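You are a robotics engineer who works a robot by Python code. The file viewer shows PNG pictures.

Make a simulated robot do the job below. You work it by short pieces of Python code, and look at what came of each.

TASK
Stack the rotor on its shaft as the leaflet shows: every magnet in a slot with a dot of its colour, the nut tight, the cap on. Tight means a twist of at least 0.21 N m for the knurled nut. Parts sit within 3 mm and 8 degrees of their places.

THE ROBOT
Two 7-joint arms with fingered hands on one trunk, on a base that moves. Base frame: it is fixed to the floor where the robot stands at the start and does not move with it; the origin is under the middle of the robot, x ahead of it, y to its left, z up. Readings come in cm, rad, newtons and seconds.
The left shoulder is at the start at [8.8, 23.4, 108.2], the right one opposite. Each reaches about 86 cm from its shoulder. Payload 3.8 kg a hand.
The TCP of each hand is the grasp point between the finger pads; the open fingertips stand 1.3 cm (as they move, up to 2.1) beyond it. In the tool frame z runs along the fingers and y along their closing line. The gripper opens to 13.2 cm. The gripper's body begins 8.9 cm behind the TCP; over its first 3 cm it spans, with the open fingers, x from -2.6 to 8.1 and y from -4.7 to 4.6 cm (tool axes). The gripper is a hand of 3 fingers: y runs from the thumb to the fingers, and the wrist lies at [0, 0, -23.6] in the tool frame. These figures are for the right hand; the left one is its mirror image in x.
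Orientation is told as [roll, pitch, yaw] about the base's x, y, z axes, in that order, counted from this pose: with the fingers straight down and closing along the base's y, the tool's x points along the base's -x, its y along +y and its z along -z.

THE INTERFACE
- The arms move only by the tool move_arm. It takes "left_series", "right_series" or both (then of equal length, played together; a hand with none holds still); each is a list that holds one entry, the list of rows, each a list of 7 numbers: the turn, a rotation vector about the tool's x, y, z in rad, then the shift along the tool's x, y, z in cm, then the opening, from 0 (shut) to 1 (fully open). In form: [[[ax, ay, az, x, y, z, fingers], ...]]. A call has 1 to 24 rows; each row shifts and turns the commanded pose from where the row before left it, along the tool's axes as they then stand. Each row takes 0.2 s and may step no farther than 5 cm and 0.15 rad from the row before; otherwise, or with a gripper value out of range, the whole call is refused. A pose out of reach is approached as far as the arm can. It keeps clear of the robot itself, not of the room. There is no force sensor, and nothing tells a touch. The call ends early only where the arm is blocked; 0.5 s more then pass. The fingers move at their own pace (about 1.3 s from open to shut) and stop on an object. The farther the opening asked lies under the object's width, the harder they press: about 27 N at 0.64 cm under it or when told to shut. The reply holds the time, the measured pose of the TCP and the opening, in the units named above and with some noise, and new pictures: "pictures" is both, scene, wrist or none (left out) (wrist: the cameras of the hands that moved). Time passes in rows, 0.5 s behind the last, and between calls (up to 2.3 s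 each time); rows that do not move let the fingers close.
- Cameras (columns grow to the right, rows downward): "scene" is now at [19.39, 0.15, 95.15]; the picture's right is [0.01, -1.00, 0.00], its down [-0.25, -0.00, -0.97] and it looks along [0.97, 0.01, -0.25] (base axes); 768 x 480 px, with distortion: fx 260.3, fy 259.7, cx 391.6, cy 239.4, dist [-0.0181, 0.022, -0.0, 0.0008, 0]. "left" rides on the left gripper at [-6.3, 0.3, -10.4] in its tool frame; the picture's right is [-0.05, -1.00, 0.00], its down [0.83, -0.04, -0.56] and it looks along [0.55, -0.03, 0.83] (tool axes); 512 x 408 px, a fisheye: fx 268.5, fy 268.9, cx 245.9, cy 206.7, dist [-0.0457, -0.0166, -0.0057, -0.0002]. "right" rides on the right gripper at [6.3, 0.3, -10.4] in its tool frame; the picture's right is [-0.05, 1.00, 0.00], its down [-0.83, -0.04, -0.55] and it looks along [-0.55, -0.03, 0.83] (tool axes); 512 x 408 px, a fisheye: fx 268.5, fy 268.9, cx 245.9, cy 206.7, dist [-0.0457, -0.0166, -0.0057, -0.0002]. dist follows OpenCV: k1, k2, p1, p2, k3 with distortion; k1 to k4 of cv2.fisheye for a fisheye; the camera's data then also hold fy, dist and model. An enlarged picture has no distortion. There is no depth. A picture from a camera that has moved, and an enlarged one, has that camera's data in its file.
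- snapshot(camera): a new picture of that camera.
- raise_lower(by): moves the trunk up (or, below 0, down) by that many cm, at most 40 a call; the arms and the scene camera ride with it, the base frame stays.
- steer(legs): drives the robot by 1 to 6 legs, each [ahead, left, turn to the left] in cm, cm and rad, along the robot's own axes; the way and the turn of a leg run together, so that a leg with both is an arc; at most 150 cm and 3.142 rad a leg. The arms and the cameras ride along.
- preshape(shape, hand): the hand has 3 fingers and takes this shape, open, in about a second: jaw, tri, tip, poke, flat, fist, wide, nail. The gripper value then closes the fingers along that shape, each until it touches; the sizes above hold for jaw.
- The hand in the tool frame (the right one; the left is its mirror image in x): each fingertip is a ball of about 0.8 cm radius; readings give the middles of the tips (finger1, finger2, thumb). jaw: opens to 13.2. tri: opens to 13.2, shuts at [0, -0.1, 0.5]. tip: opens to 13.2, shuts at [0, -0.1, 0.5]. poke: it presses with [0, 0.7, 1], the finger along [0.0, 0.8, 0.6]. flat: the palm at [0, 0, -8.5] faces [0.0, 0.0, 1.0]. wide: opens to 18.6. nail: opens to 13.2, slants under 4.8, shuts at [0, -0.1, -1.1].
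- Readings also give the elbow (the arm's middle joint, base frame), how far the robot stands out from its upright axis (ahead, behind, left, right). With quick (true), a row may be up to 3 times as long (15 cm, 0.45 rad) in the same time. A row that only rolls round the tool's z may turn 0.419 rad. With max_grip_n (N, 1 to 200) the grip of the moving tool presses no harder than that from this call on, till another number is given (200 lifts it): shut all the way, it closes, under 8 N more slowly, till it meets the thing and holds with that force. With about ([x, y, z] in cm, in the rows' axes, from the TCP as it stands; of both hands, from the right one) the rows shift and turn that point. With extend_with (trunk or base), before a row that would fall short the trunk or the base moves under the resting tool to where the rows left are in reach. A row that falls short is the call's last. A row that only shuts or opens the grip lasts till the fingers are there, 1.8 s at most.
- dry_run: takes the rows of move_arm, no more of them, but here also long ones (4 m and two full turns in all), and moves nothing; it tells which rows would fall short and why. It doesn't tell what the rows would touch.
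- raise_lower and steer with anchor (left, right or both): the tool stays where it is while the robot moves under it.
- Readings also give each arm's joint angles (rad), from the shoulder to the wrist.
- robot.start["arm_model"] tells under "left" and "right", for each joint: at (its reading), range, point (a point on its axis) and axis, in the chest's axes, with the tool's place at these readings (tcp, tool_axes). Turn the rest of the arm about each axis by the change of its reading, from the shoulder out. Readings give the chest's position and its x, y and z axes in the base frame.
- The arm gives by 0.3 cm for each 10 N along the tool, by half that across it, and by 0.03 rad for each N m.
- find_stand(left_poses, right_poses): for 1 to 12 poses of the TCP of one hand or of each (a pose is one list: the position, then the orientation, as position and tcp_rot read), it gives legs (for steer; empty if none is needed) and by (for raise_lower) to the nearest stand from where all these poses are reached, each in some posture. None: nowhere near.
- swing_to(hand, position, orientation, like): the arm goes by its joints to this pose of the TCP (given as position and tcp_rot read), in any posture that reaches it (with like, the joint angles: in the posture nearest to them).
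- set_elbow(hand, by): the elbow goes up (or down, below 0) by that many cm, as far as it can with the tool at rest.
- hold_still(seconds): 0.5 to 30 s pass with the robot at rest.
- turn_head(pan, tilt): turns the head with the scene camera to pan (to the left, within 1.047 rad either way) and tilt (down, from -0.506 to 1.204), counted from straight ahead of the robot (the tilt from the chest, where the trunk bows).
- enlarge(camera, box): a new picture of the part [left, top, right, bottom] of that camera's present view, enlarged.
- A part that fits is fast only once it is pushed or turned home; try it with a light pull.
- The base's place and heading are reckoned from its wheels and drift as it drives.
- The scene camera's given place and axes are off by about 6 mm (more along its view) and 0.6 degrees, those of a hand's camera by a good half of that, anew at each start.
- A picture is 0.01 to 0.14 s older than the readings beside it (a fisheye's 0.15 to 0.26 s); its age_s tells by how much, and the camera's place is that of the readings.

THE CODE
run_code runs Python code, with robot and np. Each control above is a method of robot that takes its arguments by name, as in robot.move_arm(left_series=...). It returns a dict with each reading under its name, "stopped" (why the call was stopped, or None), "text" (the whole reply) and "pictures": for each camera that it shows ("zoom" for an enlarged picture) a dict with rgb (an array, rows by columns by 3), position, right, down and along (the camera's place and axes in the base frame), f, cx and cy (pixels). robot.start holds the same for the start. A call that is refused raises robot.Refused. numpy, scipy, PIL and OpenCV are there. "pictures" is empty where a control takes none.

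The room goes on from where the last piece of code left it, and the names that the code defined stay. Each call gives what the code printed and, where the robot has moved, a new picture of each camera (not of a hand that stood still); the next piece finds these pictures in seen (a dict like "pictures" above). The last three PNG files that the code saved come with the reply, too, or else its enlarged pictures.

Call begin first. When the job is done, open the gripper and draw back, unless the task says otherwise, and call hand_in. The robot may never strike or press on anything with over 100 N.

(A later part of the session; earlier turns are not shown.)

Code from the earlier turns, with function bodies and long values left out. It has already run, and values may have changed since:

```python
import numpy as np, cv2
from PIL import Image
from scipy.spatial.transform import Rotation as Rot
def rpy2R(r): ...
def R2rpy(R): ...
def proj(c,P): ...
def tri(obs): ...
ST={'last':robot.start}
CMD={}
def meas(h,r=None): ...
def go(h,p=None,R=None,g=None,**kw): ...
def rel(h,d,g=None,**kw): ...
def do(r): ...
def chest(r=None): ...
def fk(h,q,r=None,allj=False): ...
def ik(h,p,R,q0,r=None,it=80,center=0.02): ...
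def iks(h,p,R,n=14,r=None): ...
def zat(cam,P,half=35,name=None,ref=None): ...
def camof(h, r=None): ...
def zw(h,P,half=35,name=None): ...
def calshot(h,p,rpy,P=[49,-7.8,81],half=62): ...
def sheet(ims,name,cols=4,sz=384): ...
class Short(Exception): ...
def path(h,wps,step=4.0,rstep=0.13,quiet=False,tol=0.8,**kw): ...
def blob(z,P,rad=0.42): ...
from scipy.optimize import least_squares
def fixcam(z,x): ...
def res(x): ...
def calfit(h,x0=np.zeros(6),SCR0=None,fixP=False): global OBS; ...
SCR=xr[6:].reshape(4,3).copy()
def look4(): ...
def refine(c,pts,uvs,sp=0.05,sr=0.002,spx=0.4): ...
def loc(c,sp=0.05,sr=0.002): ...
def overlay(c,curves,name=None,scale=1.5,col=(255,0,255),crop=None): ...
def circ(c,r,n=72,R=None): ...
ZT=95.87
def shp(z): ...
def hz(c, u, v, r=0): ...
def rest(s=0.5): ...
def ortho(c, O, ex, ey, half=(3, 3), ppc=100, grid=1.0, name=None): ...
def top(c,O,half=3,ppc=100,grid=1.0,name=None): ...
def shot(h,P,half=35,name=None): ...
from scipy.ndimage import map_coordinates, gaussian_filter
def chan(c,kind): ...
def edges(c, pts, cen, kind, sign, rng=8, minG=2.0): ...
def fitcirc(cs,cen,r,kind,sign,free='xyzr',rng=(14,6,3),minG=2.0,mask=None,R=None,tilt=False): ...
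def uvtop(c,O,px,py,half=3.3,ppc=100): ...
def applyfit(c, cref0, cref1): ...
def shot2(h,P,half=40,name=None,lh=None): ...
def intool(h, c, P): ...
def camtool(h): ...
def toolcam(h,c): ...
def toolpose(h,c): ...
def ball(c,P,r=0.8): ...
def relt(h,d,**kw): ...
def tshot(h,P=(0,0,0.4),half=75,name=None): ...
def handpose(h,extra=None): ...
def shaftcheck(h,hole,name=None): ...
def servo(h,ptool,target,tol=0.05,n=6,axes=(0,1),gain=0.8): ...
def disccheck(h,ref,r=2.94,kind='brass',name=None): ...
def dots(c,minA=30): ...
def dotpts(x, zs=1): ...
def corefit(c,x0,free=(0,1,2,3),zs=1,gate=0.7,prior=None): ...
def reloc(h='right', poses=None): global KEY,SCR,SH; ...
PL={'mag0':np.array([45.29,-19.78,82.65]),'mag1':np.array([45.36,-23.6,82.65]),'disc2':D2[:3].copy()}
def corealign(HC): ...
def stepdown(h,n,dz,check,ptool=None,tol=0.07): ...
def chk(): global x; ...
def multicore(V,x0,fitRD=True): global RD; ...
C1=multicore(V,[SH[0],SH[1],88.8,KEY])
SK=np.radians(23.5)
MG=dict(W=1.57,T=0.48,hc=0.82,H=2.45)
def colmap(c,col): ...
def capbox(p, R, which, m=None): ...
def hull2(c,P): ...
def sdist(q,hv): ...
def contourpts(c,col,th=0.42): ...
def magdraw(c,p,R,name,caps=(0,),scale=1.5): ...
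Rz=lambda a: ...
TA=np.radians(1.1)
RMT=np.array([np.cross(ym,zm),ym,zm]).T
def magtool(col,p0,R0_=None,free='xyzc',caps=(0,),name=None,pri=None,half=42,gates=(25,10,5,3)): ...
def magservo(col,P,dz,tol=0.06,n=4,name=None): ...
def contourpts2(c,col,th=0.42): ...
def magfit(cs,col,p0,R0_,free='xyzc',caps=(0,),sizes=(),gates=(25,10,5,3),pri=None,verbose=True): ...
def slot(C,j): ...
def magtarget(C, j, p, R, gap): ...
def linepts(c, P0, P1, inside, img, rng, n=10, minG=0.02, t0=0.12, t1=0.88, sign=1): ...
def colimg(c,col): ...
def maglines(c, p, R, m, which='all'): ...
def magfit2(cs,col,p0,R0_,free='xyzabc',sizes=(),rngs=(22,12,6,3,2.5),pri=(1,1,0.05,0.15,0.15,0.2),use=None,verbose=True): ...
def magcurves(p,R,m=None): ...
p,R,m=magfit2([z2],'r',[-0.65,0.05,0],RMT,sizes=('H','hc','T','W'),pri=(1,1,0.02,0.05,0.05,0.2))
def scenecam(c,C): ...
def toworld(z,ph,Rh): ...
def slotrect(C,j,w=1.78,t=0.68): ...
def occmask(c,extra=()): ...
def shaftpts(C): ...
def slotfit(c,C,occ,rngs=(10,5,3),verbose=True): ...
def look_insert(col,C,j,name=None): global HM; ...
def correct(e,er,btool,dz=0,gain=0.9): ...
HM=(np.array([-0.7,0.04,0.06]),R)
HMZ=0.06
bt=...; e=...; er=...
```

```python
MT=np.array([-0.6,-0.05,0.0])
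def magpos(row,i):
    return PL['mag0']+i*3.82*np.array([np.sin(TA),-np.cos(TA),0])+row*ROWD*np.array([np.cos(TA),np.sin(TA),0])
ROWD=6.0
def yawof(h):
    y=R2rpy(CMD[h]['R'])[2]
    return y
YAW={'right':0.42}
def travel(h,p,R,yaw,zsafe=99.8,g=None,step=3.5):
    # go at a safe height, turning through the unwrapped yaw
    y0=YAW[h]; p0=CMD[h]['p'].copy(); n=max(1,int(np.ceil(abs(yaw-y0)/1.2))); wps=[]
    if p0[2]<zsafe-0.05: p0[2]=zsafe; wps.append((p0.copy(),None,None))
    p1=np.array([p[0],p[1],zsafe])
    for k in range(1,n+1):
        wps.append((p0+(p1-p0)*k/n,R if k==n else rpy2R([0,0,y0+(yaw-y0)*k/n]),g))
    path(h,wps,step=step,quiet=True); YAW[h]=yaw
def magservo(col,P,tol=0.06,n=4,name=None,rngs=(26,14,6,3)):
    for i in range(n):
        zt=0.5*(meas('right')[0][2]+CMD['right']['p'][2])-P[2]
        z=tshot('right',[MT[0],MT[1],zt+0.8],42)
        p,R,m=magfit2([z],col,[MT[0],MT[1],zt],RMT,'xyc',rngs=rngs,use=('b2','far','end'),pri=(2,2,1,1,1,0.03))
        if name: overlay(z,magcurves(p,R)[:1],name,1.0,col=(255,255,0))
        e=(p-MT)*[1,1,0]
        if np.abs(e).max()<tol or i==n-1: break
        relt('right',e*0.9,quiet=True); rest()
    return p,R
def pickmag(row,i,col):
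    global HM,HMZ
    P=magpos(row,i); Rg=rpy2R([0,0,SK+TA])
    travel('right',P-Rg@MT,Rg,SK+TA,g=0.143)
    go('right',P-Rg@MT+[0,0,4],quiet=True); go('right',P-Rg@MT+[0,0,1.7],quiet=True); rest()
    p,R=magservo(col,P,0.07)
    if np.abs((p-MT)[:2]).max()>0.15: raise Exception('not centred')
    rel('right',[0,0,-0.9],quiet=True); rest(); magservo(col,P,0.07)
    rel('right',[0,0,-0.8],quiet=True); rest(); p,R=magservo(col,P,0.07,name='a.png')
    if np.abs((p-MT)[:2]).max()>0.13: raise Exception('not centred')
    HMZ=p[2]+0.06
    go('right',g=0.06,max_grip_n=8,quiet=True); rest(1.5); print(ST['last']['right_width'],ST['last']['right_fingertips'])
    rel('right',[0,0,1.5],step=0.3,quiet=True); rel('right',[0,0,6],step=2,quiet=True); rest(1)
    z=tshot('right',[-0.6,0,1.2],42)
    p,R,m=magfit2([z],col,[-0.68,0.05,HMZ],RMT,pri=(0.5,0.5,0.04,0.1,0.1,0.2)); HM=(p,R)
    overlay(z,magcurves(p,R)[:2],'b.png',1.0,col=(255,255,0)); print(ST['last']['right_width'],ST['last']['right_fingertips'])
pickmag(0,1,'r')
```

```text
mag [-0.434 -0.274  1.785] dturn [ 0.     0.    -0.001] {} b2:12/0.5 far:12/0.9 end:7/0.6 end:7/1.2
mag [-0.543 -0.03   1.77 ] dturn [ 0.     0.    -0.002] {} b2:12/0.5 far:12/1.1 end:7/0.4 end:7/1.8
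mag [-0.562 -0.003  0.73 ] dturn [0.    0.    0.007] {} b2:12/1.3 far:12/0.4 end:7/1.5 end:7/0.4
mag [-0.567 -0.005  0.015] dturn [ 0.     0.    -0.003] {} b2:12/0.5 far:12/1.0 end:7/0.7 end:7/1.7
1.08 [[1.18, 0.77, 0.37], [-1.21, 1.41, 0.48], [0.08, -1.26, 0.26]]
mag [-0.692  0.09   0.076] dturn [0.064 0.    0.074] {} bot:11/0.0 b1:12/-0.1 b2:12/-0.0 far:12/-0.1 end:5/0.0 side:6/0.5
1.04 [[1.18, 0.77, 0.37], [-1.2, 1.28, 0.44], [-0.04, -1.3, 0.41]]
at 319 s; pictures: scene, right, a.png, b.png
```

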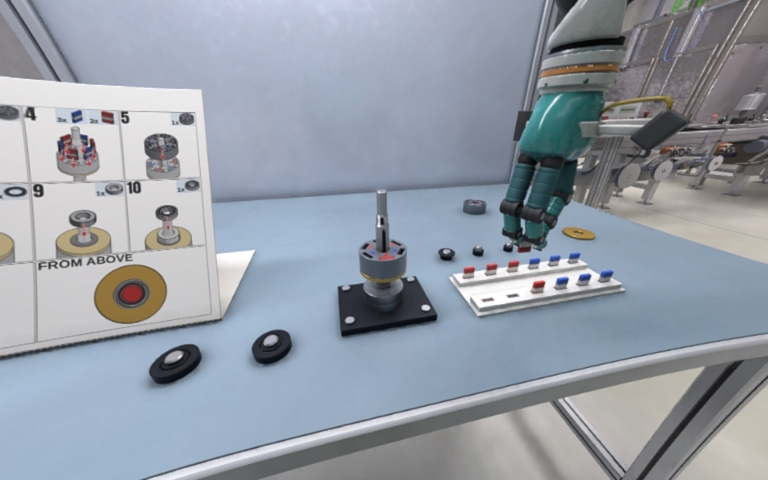

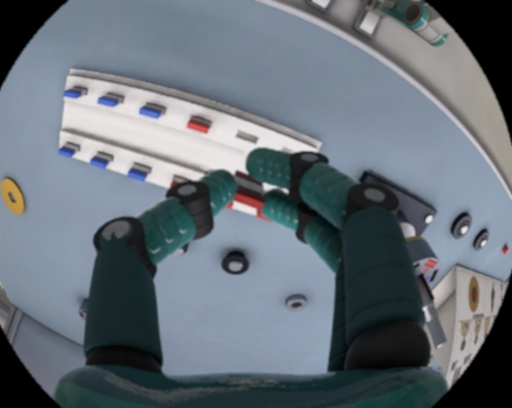

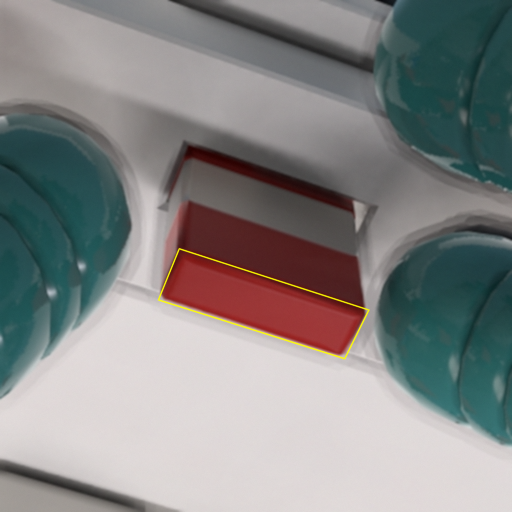

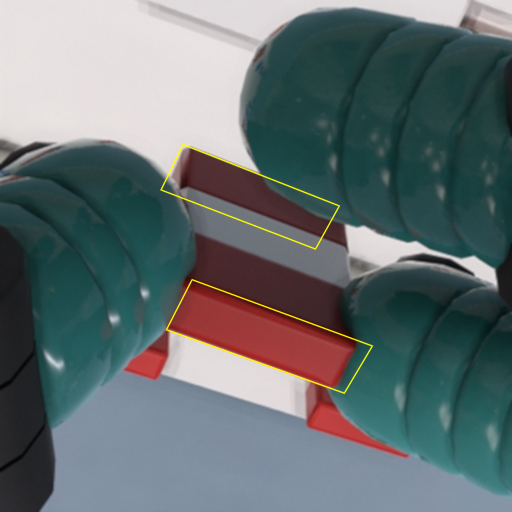

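```python
def refit(col,name='b.png'):
    global HM
    z=tshot('right',[-0.6,0,1.2],42)
    p,R,m=magfit2([z],col,[-0.68,0.03,HMZ],RMT,pri=(0.5,0.5,0.04,0.1,0.1,0.2))
    p,R,m=magfit2([z],col,[p[0],p[1],HMZ],R,rngs=(16,8,4,2.5),pri=(0.5,0.5,0.04,0.1,0.1,0.2)); HM=(p,R)
    overlay(z,magcurves(p,R)[:2],name,1.0,col=(255,255,0))
def overslot(col,C,j):
    global e,er,bt
    go('right',[CMD['right']['p'][0],CMD['right']['p'][1],99.8],quiet=True)
    yaw=SK+C[3]-np.pi+j*np.pi/3
    pt,Rt=magtarget(C,j,*HM,1.1)
    travel('right',pt,Rt,yaw); rest(); refit(col)
    pt,Rt=magtarget(C,j,*HM,1.1)
    go('right',[pt[0],pt[1],98.5],Rt,quiet=True); go('right',pt,step=2,quiet=True); rest()
    e,er,bt=look_insert(col,C,j)
    correct(e,er,bt,dz=e[2]+0.45); e,er,bt=look_insert(col,C,j,'a.png')
    for k in range(3):
        if np.hypot(e[0],e[1])<0.07 and np.abs(er).max()<0.025: break
        correct(e,er*0.8,bt,dz=e[2]+0.4); e,er,bt=look_insert(col,C,j,'a.png')
    zat('scene',shp(C[2]+0.6),40,'c.png')
overslot('r',C1,2)
```

```text
mag [-0.696  0.098  0.077] dturn [ 0.06  -0.002  0.073] {} bot:12/-0.7 b1:12/-0.1 b2:12/-0.1 far:12/-0.1 end:6/0.5 sidef:1/2.2 side:5/0.3
mag [-0.687  0.081  0.077] dturn [-0.007 -0.004 -0.005] {} bot:12/-0.7 b1:12/-0.2 b2:12/-0.1 far:12/-0.1 end:5/0.0 sidef:1/2.6 side:5/0.2
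handpose [50.056 -8.724 92.594] [0.051 0.002 2.586] rms 0.16183495038279866 reading [50.13 -8.7  92.67]
mag [-0.699  0.1    0.077] dturn [0.007 0.008 0.006] {} bot:12/-0.2 b1:12/-0.4 b2:12/-0.2 far:12/-0.0 end:7/-0.5 sidef:5/0.5 side:6/0.7
slotfit offset [-0.019 -0.001] n 57 med 0.57
   ERR radial 0.116 tangential 0.027 gap 1.242 turn [-0.003  0.01   0.005] w 1.04
handpose [50.202 -8.879 91.759] [ 0.063 -0.003  2.593] rms 0.11490486755990968 reading [50.13 -8.76 91.76]
mag [-0.701  0.102  0.076] dturn [0.001 0.002 0.002] {} bot:12/-0.2 b1:12/-0.4 b2:12/-0.3 far:12/-0.1 end:6/-0.4 sidef:5/0.9 side:6/0.6
slotfit offset [ 0.012 -0.007] n 51 med 0.42
   ERR radial -0.076 tangential 0.039 gap 0.415 turn [ 0.004  0.002 -0.001] w 1.04
handpose [50.233 -8.761 91.777] [ 0.065 -0.003  2.593] rms 0.090505254433644 reading [50.05 -8.63 91.76]
mag [-0.699  0.102  0.073] dturn [0.004 0.002 0.002] {} bot:12/-0.3 b1:12/-0.4 b2:12/-0.2 far:12/-0.1 end:6/-0.4 sidef:5/0.8 side:7/0.2
slotfit offset [0.004 0.025] n 56 med 0.61
   ERR radial -0.025 tangential -0.048 gap 0.436 turn [0.002 0.005 0.002] w 1.04
at 330 s; pictures: scene, right, b.png, a.png, c.png
```

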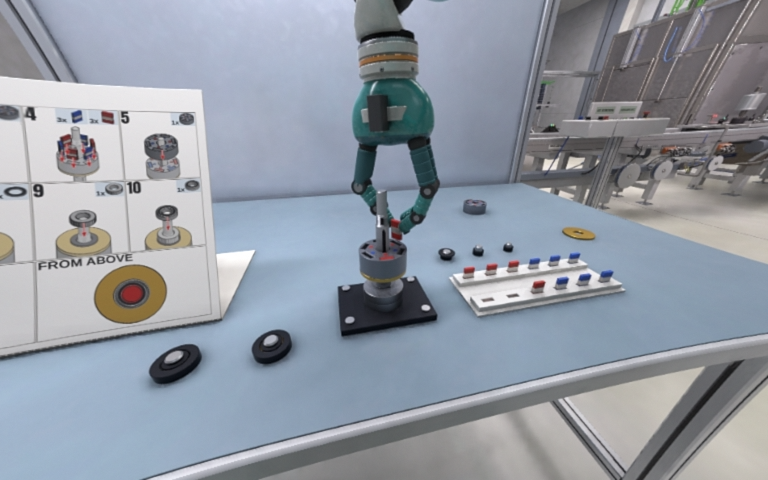

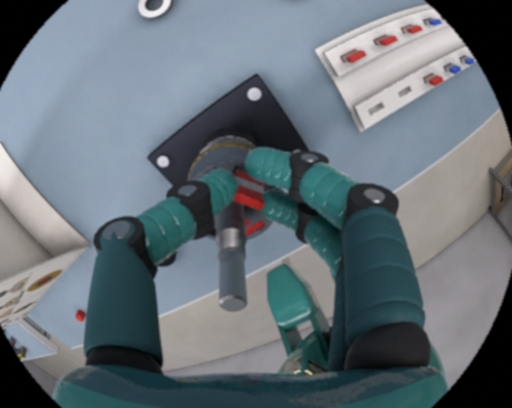

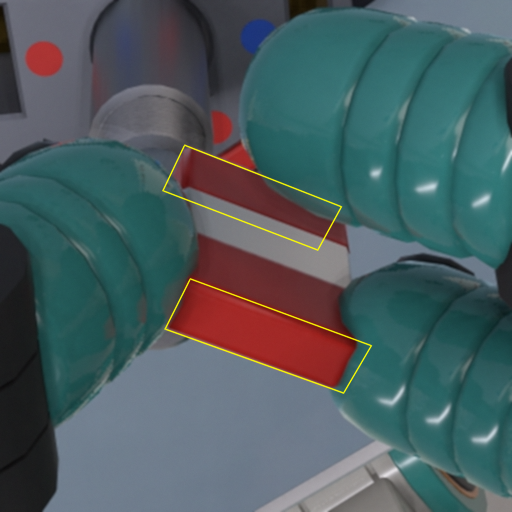

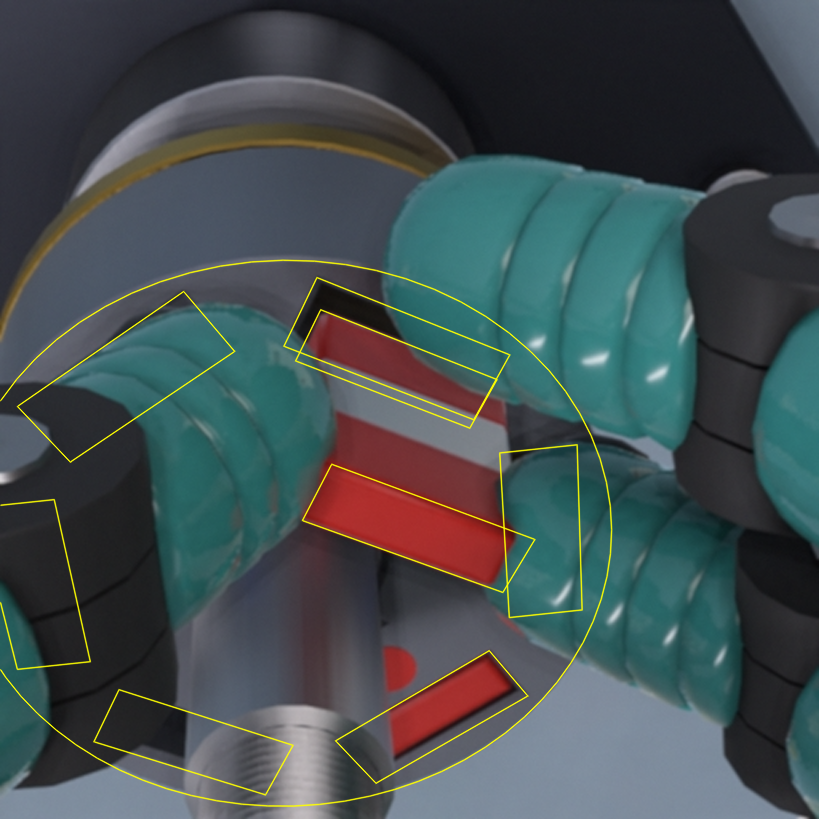

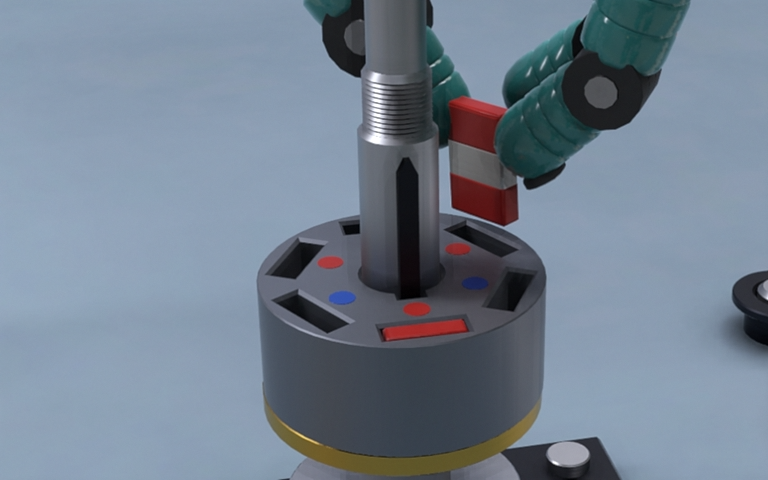

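```python
def stereo(col,C,name='c.png',fit=True):
    ph,Rh,a2=handpose('right'); z=tshot('right',[-0.9,0,2.0],58); c=toworld(z,ph,Rh)
    ms=scenecam(zat('scene',shp(C[2]+0.9),40),C)
    pw=ph+Rh@HM[0];Rw=Rh@HM[1]
    im=overlay(ms,magcurves(pw,Rw),None,2.0,col=(255,255,0)); u,v=(proj(ms,pw-[0,0,1.5])[0]*2).astype(int)
    Image.fromarray(im[max(v-300,0):v+300,max(u-350,0):u+350]).save(name)
    if fit:
        p,R,m=magfit2([c,ms],col,pw,Rw,rngs=(8,5,3),pri=(0.5,0.5,0.3,0.1,0.1,0.2))
        print('stereo - mono: top',p-pw,'bottom',(p-R[:,2]*2.4)-(pw-Rw[:,2]*2.4),'tool',Rh.T@(p-ph))
stereo('r',C1)
```

```text
handpose [50.233 -8.761 91.777] [ 0.065 -0.003  2.593] rms 0.08864590160138272 reading [50.05 -8.63 91.76]
scene dots 5 [ 0.061 -0.117  0.032] 0.34
mag [49.654 -8.523 91.834] dturn [-0.002  0.017  0.007] {} bot:12/-0.4 b1:12/-0.5 b2:12/-0.0 far:12/0.1 end:7/0.5 sidef:5/-0.0 side:7/1.8 bot:12/0.8 b1:12/-1.4 b2:12/-0.7 far:11/-0.1 end:7/0.8 side:7/2.5 end:1/3.4 sidef:7/0.4
stereo - mono: top [ 0.073 -0.034  0.12 ] bottom [ 0.032 -0.039  0.12 ] tool [-0.619  0.101 -0.048]
at 330 s; pictures: c.png
```

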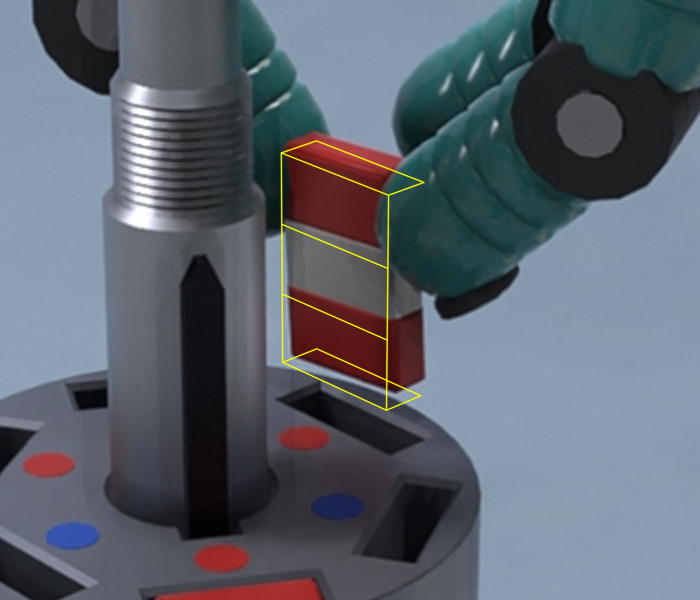

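```python
ph,Rh,a2=handpose('right'); z=tshot('right',[-0.9,0,2.0],58); c=toworld(z,ph,Rh)
ms=scenecam(zat('scene',shp(C1[2]+0.9),40),C1)
pw=ph+Rh@HM[0];Rw=Rh@HM[1]
p,R,m=magfit2([c,ms],'r',pw+[0.07,-0.03,0.12],Rw,sizes=('H','hc','W','T'),rngs=(10,6,4,3),pri=(0.5,0.5,0.3,0.1,0.1,0.2))
print(Rh.T@(p-ph),R[:,2],slot(C1,2),p-R[:,2]*m['H'])
im=overlay(ms,magcurves(p,R,m)+[slotrect(C1,k) for k in range(6)],None,2.5,col=(255,255,0)); u,v=(proj(ms,pw-[0,0,1.5])[0]*2.5).astype(int)
Image.fromarray(im[max(v-300,0):v+400,max(u-450,0):u+350]).save('c.png')
overlay(c,magcurves(p,R,m)[:2],'a.png',1.6,col=(255,255,0));
```

```text
handpose [50.232 -8.761 91.777] [ 0.065 -0.003  2.593] rms 0.08989840764333754 reading [50.05 -8.63 91.76]
scene dots 5 [ 0.06  -0.117  0.032] 0.34
mag [49.709 -8.482 91.837] dturn [-0.033  0.049  0.036] {'H': 2.4, 'hc': 0.821, 'W': 1.472, 'T': 0.486} bot:12/0.1 b1:12/0.1 b2:12/0.2 far:12/0.1 end:7/2.2 sidev:3/-3.6 end:7/0.6 side:5/-0.4 bot:12/0.0 b1:12/0.0 b2:12/-0.3 far:12/-0.1 end:7/-0.3 side:7/-0.1 end:7/1.5 sidef:7/-0.1
[-0.593  0.038 -0.056] [0.044 0.036 0.998] (array([49.534, -8.522, 88.878]), np.float64(5.24809272034952)) [49.603 -8.569 89.441]
at 330 s; pictures: c.png, a.png
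```

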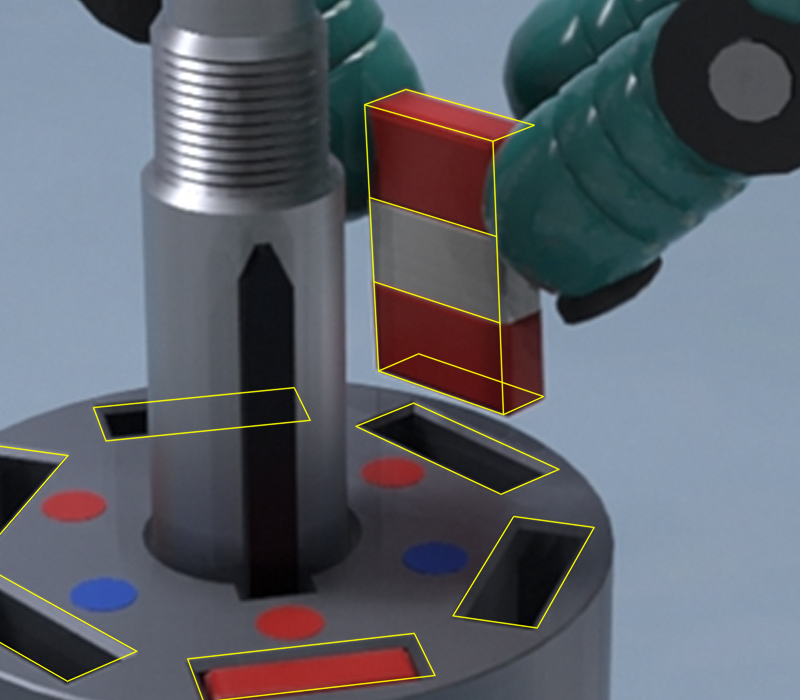

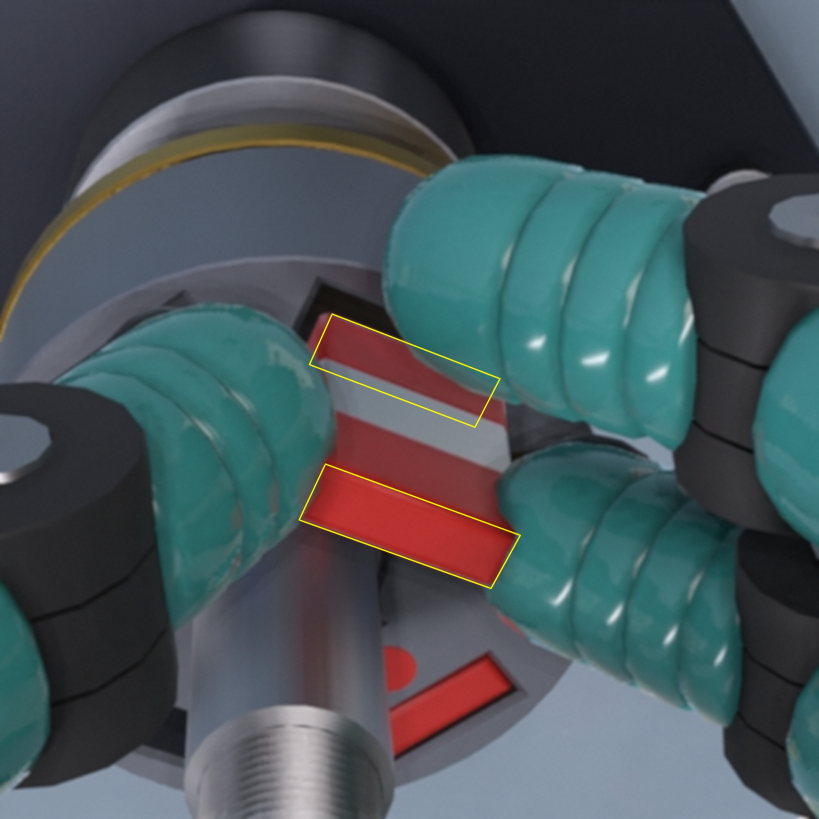

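```python
MG.update(W=1.56,T=0.49,hc=0.815,H=2.4)
def maglines(c,p,R,m,which='all'):
    v=R.T@(c['position']-p); sx=np.sign(v[0]); T=m['T']/2*sx; W=m['W']/2; H=m['H']; hc=m['hc']; ch=0.015
    L=[([T,-W,-H+ch],[T,W,-H+ch],[T,0,-H+0.3],'bot'),([T,-W,-H+hc],[T,W,-H+hc],[T,0,-H+0.3],'b1'),([T,-W,-hc],[T,W,-hc],[T,0,-0.3],'b2'),([-T,-W,-ch],[-T,W,-ch],[0,0,0],'far')]
    for sy in(-1,1):
        L.append(([-T,sy*W,-ch],[T,sy*W,-ch],[0,0,0],'end'+'-+'[sy>0]))
        side=v[1]*sy>W
        if not side: L.append(([T,sy*W,-H],[T,sy*W,-H+hc],[T,0,-H+0.3],'side'))
        else: L.append(([-T,sy*W,-H],[-T,sy*W,-H+hc],[T,0,-H+0.3],'sidef' if abs(v[1])-W>0.3*np.linalg.norm(v) else 'graze'))
    return [(np.array(a),np.array(b),np.array(i),n) for a,b,i,n in L]
USE=('bot','b1','b2','far','end-','side')
def stereo(col,C,name='c.png'):
    global HM,HS,HMZ
    ph,Rh,a2=handpose('right'); z=tshot('right',[-0.9,0,2.0],58); c=toworld(z,ph,Rh)
    ms=scenecam(zat('scene',shp(C[2]+0.9),40),C)
    p,R,m=magfit2([c,ms],col,ph+Rh@HM[0],Rh@HM[1],rngs=(16,10,6,4,3),pri=(0.5,0.5,0.3,0.1,0.1,0.2),use=USE)
    HM=(Rh.T@(p-ph),Rh.T@R); HS=HM; HMZ=HM[0][2]; print('stereo in tool',HM[0],Rot.from_matrix(HM[1]@RMT.T).as_rotvec())
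    im=overlay(ms,magcurves(p,R),None,2.0,col=(255,255,0)); u,v=(proj(ms,p-[0,0,1.5])[0]*2).astype(int)
    Image.fromarray(im[max(v-250,0):v+250,max(u-300,0):u+250]).save(name)
def look_insert(col,C,j,name=None,use=USE):
    global HM
    ph,Rh,a2=handpose('right')
    z=tshot('right',[-0.9,0,2.0],58)
    p,R,m=magfit2([z],col,[HM[0][0],HM[0][1],HS[0][2]],HS[1],rngs=(10,6,3,2.5),pri=(0.5,0.5,0.015,0.008,0.015,0.03),use=use); HM=(p,R)
    c=toworld(z,ph,Rh); pw=ph+Rh@p; Rw=Rh@R
    C2,n=slotfit(c,C,occmask(c,[capbox(pw,Rw,2),shaftpts(C)]))
    s,a=slot(C2,j); b=pw-Rw[:,2]*MG['H']; o=np.array([np.cos(a),np.sin(a),0]); tt=np.array([-o[1],o[0],0])
    sg=np.sign(Rw[:,0]@o); Rd=np.array([o*sg,np.cross([0,0,1],o*sg),[0,0,1]]).T; er=Rot.from_matrix(Rd@Rw.T).as_rotvec()
    e=s-b; print('   ERR radial %.3f tangential %.3f gap %.3f'%(e@o,e@tt,-e[2]),'turn',er,'w',ST['last']['right_width'])
    if name: overlay(c,[slotrect(C2,k) for k in range(6)]+magcurves(pw,Rw)[:2],name,1.3,col=(255,255,0))
    return e,er,Rh.T@(b-ph)
HM=(Rh.T@(p-ph),Rh.T@R)
stereo('r',C1)
e,er,bt=look_insert('r',C1,2)
correct(e,er,bt,dz=e[2]+0.4); stereo('r',C1); e,er,bt=look_insert('r',C1,2,'a.png')
```

```text
handpose [50.233 -8.761 91.777] [ 0.065 -0.003  2.593] rms 0.09274707810509723 reading [50.05 -8.63 91.76]
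scene dots 5 [ 0.062 -0.116  0.034] 0.34
mag [49.669 -8.509 91.839] dturn [ 0.009 -0.009 -0.011] {} bot:12/0.0 b1:12/0.0 b2:12/0.1 far:12/0.1 end-:7/1.6 side:6/3.5 bot:12/0.2 b1:12/-0.3 b2:12/-0.6 far:11/0.0 end-:7/0.1 side:7/0.5 sidef:7/2.0
stereo in tool [-0.612  0.083 -0.055] [ 0.023 -0.013  0.053]
handpose [50.233 -8.761 91.776] [ 0.065 -0.003  2.593] rms 0.092605421151631 reading [50.05 -8.63 91.76]
mag [-0.611  0.081 -0.054] dturn [0.003 0.    0.   ] {} bot:12/-0.1 b1:12/0.0 b2:12/0.1 far:12/0.1 end-:7/1.7 side:6/2.9
slotfit offset [0.003 0.026] n 56 med 0.61
   ERR radial -0.089 tangential -0.010 gap 0.562 turn [ 0.024 -0.033 -0.023] w 1.04
handpose [50.055 -8.734 91.566] [0.017 0.007 2.565] rms 0.10642372538980265 reading [50.02 -8.77 91.54]
scene dots 5 [ 0.064 -0.112  0.062] 0.33
mag [49.521 -8.484 91.662] dturn [ 0.004 -0.004 -0.004] {} bot:12/-0.1 b1:12/-0.1 b2:12/0.1 far:12/0.2 end-:7/1.9 side:5/2.5 bot:12/0.4 b1:12/-0.5 b2:12/-0.6 far:11/0.2 end-:7/0.1 side:7/0.8 sidef:7/1.6
stereo in tool [-0.583  0.083 -0.098] [ 0.032 -0.012  0.057]
handpose [50.055 -8.734 91.568] [0.017 0.007 2.565] rms 0.10427017052391377 reading [50.02 -8.77 91.54]
mag [-0.584  0.084 -0.097] dturn [0.002 0.    0.001] {} bot:12/-0.3 b1:12/-0.1 b2:12/0.2 far:12/0.1 end-:7/1.8 side:6/2.5
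slotfit offset [ 0.004 -0.018] n 49 med 0.46
   ERR radial 0.083 tangential -0.048 gap 0.385 turn [-0.016  0.007  0.009] w 1.04
at 331 s; pictures: scene, c.png, a.png
```

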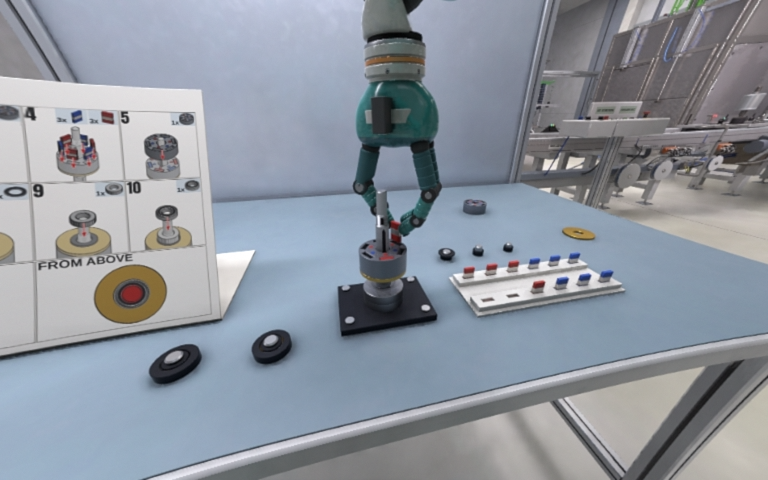

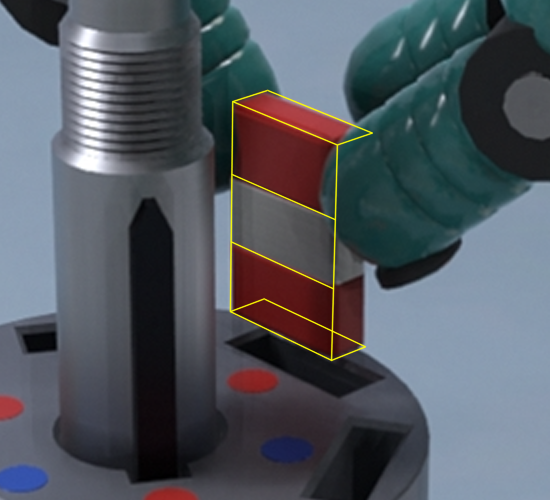

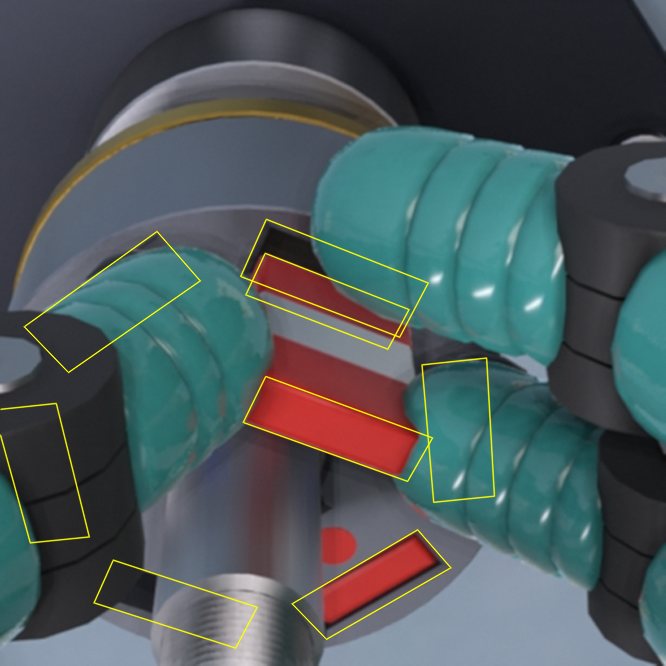

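```python
MG.update(W=1.53)
def insert(col,C,j):
    global e,er,bt
    for gap,tol in [(0.35,0.06),(0.12,0.07)]:
        for k in range(5):
            if np.hypot(e[0],e[1])<tol and abs(-e[2]-gap)<0.12 and np.abs(er).max()<0.025: break
            correct(e,er*0.7,bt,dz=e[2]+gap,gain=0.75); e,er,bt=look_insert(col,C,j,'a.png')
        else:
            if np.hypot(e[0],e[1])>0.09: raise Exception('not centred')
    x0=HM[0][0]
    for gap in [-0.2,-0.5,-0.78]:
        correct(e,np.zeros(3),bt,dz=e[2]+gap,gain=0.5)
        e,er,bt=look_insert(col,C,j,'a.png',use=USE if gap>-0.3 else ('b1','b2','far','end-'))
        if abs(HM[0][0]-x0)>0.09 or np.abs(er).max()>0.07 or np.hypot(e[0],e[1])>0.2: raise Exception('jam?')
    go('right',g=0.16,quiet=True); rest(1.0)
    tshot('right',[-0.9,0,2.0],58,'b.png')
    go('right',[CMD['right']['p'][0],CMD['right']['p'][1],99.8],step=2.5,quiet=True); rest()
    zat('scene',shp(C[2]-0.3),40,'c.png')
insert('r',C1,2)
```

```text
handpose [50.042 -8.781 91.451] [0.034 0.011 2.574] rms 0.08930754170411101 reading [50.13 -8.75 91.51]
mag [-0.578  0.07  -0.097] dturn [0.003 0.001 0.002] {} bot:12/-0.2 b1:12/-0.0 b2:12/0.1 far:12/0.2 end-:7/1.7 side:5/0.4
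slotfit offset [0.004 0.005] n 51 med 0.49
   ERR radial 0.001 tangential 0.020 gap 0.266 turn [-0.     0.001  0.001] w 1.04
handpose [50.037 -8.752 91.345] [0.036 0.013 2.575] rms 0.08469534190496375 reading [49.92 -8.73 91.27]
mag [-0.578  0.071 -0.097] dturn [ 0.002 -0.     0.001] {} bot:12/-0.1 b1:12/-0.0 b2:12/0.2 far:12/0.1 end-:7/1.7 side:5/0.6
slotfit offset [-0.002  0.021] n 48 med 0.84
   ERR radial 0.005 tangential 0.017 gap 0.160 turn [ 0.003  0.001 -0.   ] w 1.04
handpose [50.103 -8.741 90.954] [0.037 0.012 2.575] rms 0.040627243813069897 reading [50.11 -8.73 91.  ]
mag [-0.59   0.127 -0.098] dturn [ 0.003 -0.001 -0.009] {} bot:3/3.0 b1:12/0.1 b2:12/0.1 far:12/0.0 end-:7/1.8 side:6/1.4
slotfit offset [-0.001  0.02 ] n 41 med 0.41
   ERR radial -0.028 tangential 0.013 gap -0.229 turn [ 0.002 -0.001 -0.01 ] w 1.04
handpose [50.113 -8.753 90.66 ] [0.037 0.011 2.575] rms 0.044464147407980686 reading [49.99 -8.68 90.72]
mag [-0.599  0.148 -0.098] dturn [ 0.001 -0.003 -0.011] {} b1:12/-0.0 b2:12/0.1 far:12/0.1 end-:7/-0.0
slotfit offset [0.004 0.016] n 37 med 0.32
   ERR radial -0.033 tangential 0.043 gap -0.522 turn [ 0.001 -0.005 -0.012] w 1.04
handpose [50.077 -8.759 90.433] [0.035 0.012 2.578] rms 0.13858167378841305 reading [50.18 -8.68 90.51]
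mag [-0.599  0.148 -0.098] dturn [ 0.001 -0.004 -0.012] {} b1:12/-0.0 b2:12/0.0 far:12/0.0 end-:7/-0.1
slotfit offset [-0.005 -0.016] n 31 med 0.23
   ERR radial 0.004 tangential 0.051 gap -0.749 turn [ 0.    -0.004 -0.016] w 1.04
at 340 s; pictures: scene, right, a.png, b.png, c.png
```

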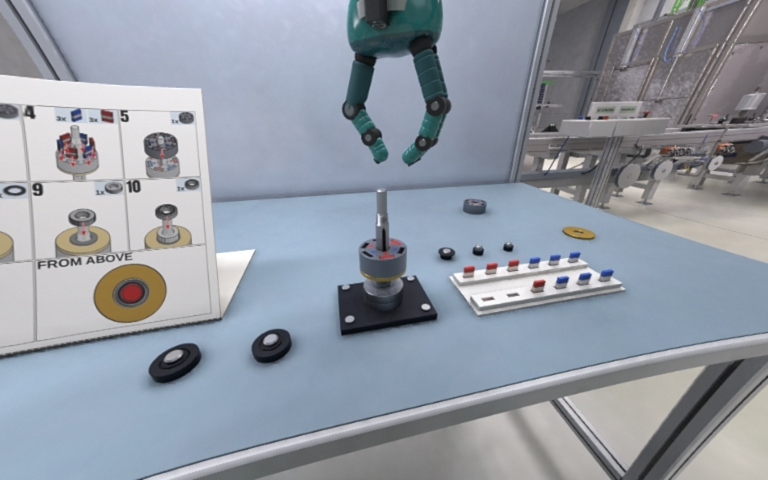

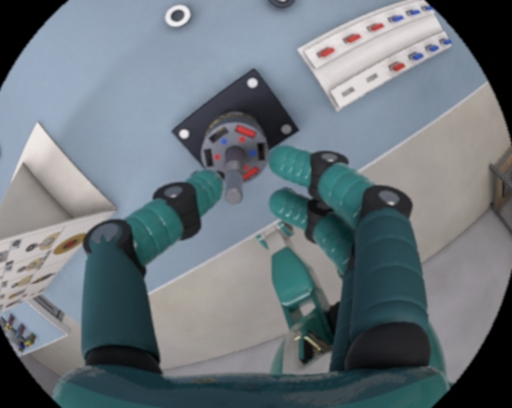

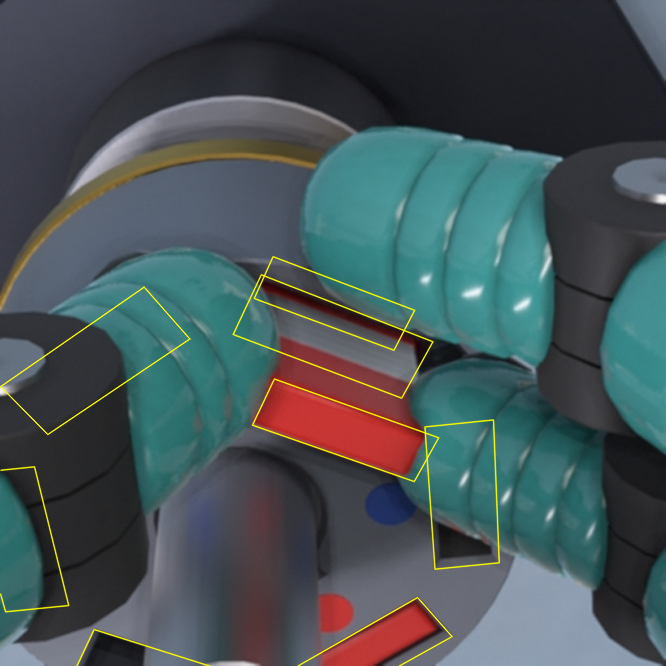

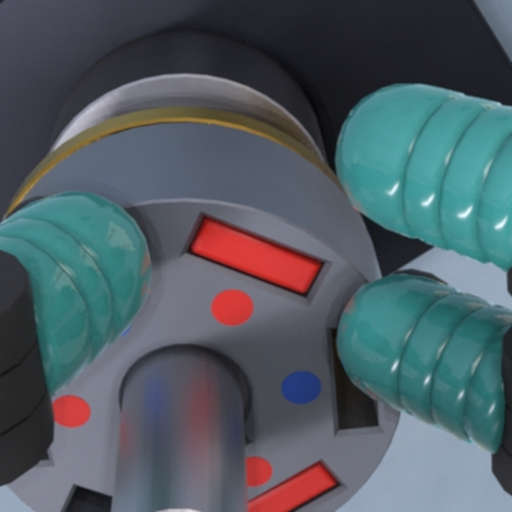

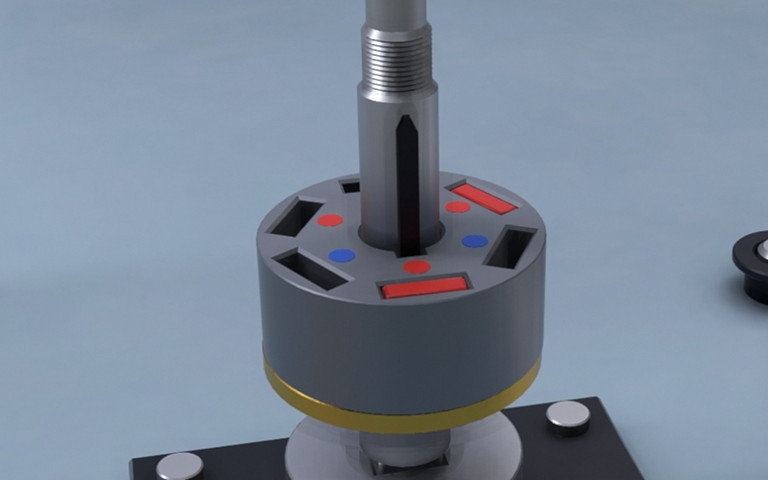

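```python
def refit(col,name='b.png'):
    global HM,HS
    z=tshot('right',[-0.6,0,1.2],42)
    p,R,m=magfit2([z],col,[-0.64,0.05,HMZ],RMT,pri=(0.5,0.5,0.03,0.02,0.05,0.2),use=USE); HM=(p,R); HS=HM
    if name: overlay(z,magcurves(p,R)[:2],name,1.0,col=(255,255,0))
def present(col,C):
    global HMZ
    HMZ=0.0
    pt,Rt=magtarget(C,2,np.array([-0.62,0.05,0]),RMT,0.8); s,a=slot(C,2); pt=pt+2.0*np.array([np.cos(a),np.sin(a),0])
    travel('right',pt,Rt,SK+C[3]-np.pi+2*np.pi/3,zsafe=max(94,pt[2]))
    go('right',pt,quiet=True); rest(); refit(col,None); stereo(col,C,'b.png')
def overslot(col,C,j):
    global e,er,bt
    yaw=SK+C[3]-np.pi+j*np.pi/3
    pt,Rt=magtarget(C,j,*HM,1.0)
    travel('right',pt,Rt,yaw)
    go('right',pt,step=2,quiet=True); rest()
    e,er,bt=look_insert(col,C,j)
    correct(e,er,bt,dz=e[2]+0.42); e,er,bt=look_insert(col,C,j,'a.png')
    zat('scene',shp(C[2]+0.6),40,'c.png')
pickmag(0,2,'r'); present('r',C1); overslot('r',C1,4)
```

```text
mag [-0.418 -0.209  1.68 ] dturn [0. 0. 0.] {} b2:12/0.6 far:12/0.9 end-:7/-0.3 end+:7/-3.6
mag [-0.585 -0.03   1.74 ] dturn [0.    0.    0.004] {} b2:12/0.6 far:12/0.7 end-:7/-0.4 end+:7/-4.2
mag [-0.639 -0.043  0.81 ] dturn [0.    0.    0.011] {} b2:12/0.9 far:12/0.7 end-:6/-2.6 end+:7/-0.2
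mag [-0.677  0.053  0.09 ] dturn [0.    0.    0.006] {} b2:12/0.5 far:12/0.5 end-:5/-3.3 end+:7/-0.4
mag [-0.571 -0.125  0.005] dturn [0.    0.    0.007] {} b2:12/0.4 far:12/0.4 end-:3/-2.1 end+:7/-0.3
mag [-0.621 -0.08   0.005] dturn [0.    0.    0.004] {} b2:12/0.4 far:12/0.4 end-:7/-0.0
0.97 [[1.17, 0.62, 0.3], [-1.22, 1.38, 0.46], [-0.06, -1.14, 0.31]]
mag [-0.697  0.174  0.073] dturn [-0.013 -0.019  0.006] {} bot:2/-0.6 b1:11/0.1 b2:11/0.3 far:12/0.1 end-:7/-0.2 graze:4/0.1 side:2/-0.6
0.97 [[1.17, 0.62, 0.3], [-1.22, 1.38, 0.46], [-0.06, -1.14, 0.31]]
mag [-0.564  0.001  0.014] dturn [ 0.038 -0.009  0.026] {} bot:11/-0.2 b1:12/-0.0 b2:12/0.3 far:12/0.3 end-:4/2.0 side:6/0.6
handpose [ 50.962 -10.468  92.126] [0.003 0.003 2.512] rms 0.03771670287015907 reading [ 50.94 -10.38  92.08]
scene dots 5 [ 0.046 -0.116  0.05 ] 0.31
mag [ 50.444 -10.104  92.014] dturn [-0.002 -0.01  -0.003] {} bot:12/0.1 b1:12/0.1 b2:12/0.0 far:12/0.1 end-:7/0.4 side:6/-0.2 bot:12/0.1 b1:12/-0.1 b2:12/-0.6 far:11/0.1 end-:7/-0.8 side:7/0.3 sidef:7/1.3
stereo in tool [-0.633  0.01   0.11 ] [0.043 0.    0.028]
handpose [49.606 -4.008 92.057] [ 0.046  0.002 -1.642] rms 0.16911852898970517 reading [49.55 -3.99 92.36]
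mag [-0.638  0.029  0.111] dturn [ 0.004  0.013 -0.01 ] {} bot:11/-0.3 b1:12/-0.1 b2:12/0.2 far:12/0.2 end-:7/0.7 side:5/2.3
slotfit offset [-0.051  0.035] n 52 med 0.87
   ERR radial 0.008 tangential 0.189 gap 0.668 turn [-0.015  0.    -0.012] w 0.88
handpose [49.427 -3.776 92.142] [ 0.045 -0.014 -1.656] rms 0.14023947576034476 reading [49.37 -3.6  92.23]
mag [-0.639  0.029  0.111] dturn [ 0.003  0.014 -0.01 ] {} bot:10/-0.3 b1:12/-0.0 b2:12/0.2 far:12/0.2 end-:7/0.6 side:5/2.3
slotfit offset [-0.053 -0.004] n 55 med 1.15
   ERR radial -0.102 tangential -0.091 gap 0.764 turn [ 0.    -0.002  0.002] w 0.88
at 371 s; pictures: scene, right, b.png, a.png, c.png
```

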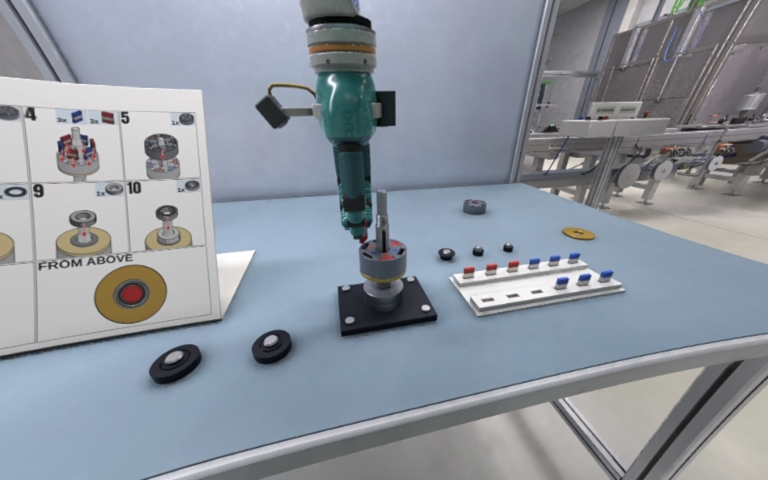

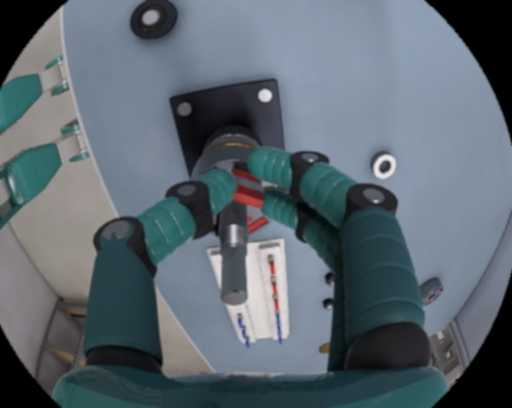

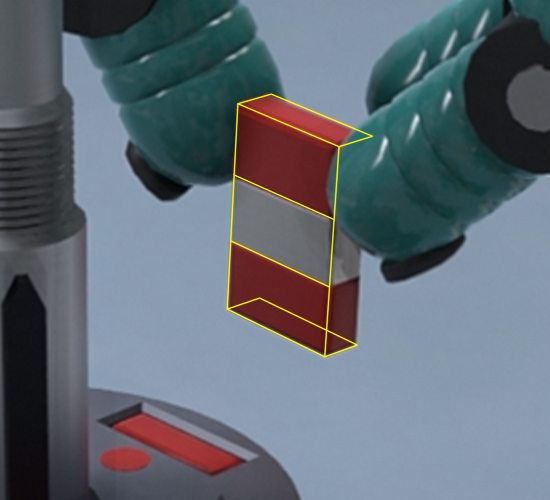

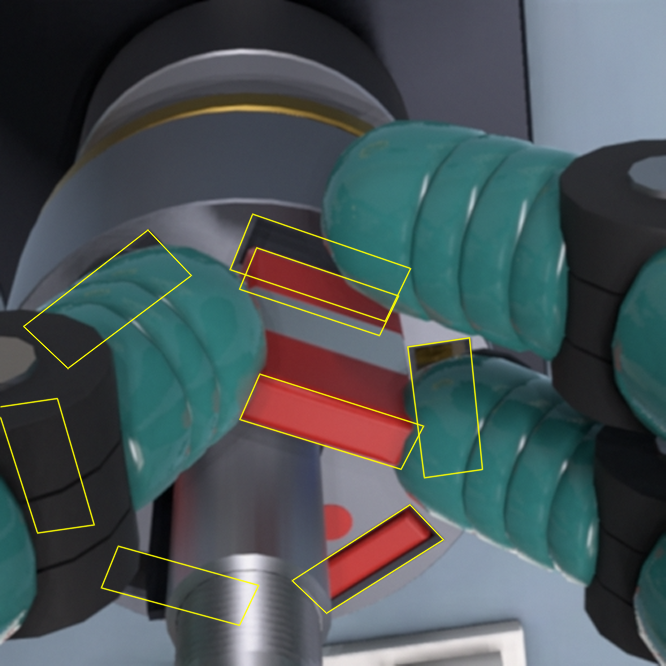

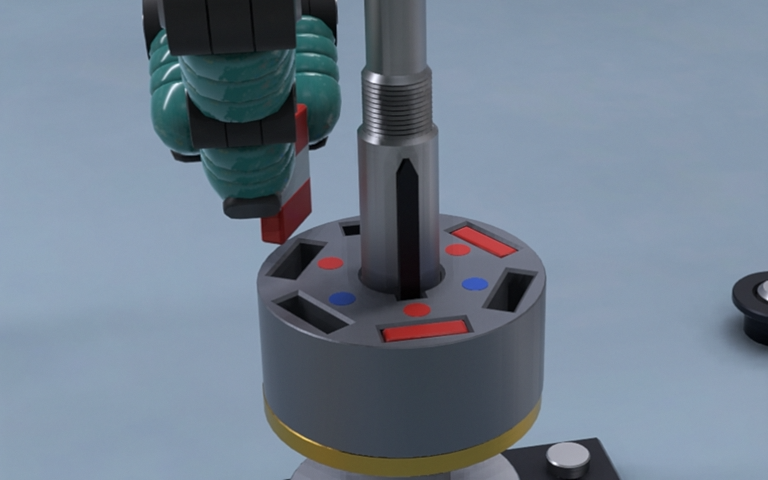

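```python
def scenecheck(col,C,j,name='c.png'):
    ph,Rh,a2=handpose('right'); ms=scenecam(zat('scene',shp(C[2]+0.9),40),C)
    pw=ph+Rh@HM[0];Rw=Rh@HM[1]
    im=overlay(ms,magcurves(pw,Rw)[:2]+[slotrect(C,j)],None,2.0,col=(255,255,0)); u,v=(proj(ms,pw-[0,0,2])[0]*2).astype(int)
    Image.fromarray(im[max(v-250,0):v+250,max(u-300,0):u+300]).save(name)
    overlay(a2,[circ(s,0.42) for s in SCR],'b.png',1.2)
    print([blob(a2,s) for s in SCR])
scenecheck('r',C1,4)
```

```text
handpose [49.428 -3.786 92.111] [ 0.045 -0.014 -1.654] rms 0.1881708572326423 reading [49.37 -3.6  92.23]
scene dots 5 [ 0.049 -0.116  0.044] 0.3
[None, None, array([387.276,  72.333]), array([109.146, 117.122])]
at 371 s; pictures: c.png, b.png
```

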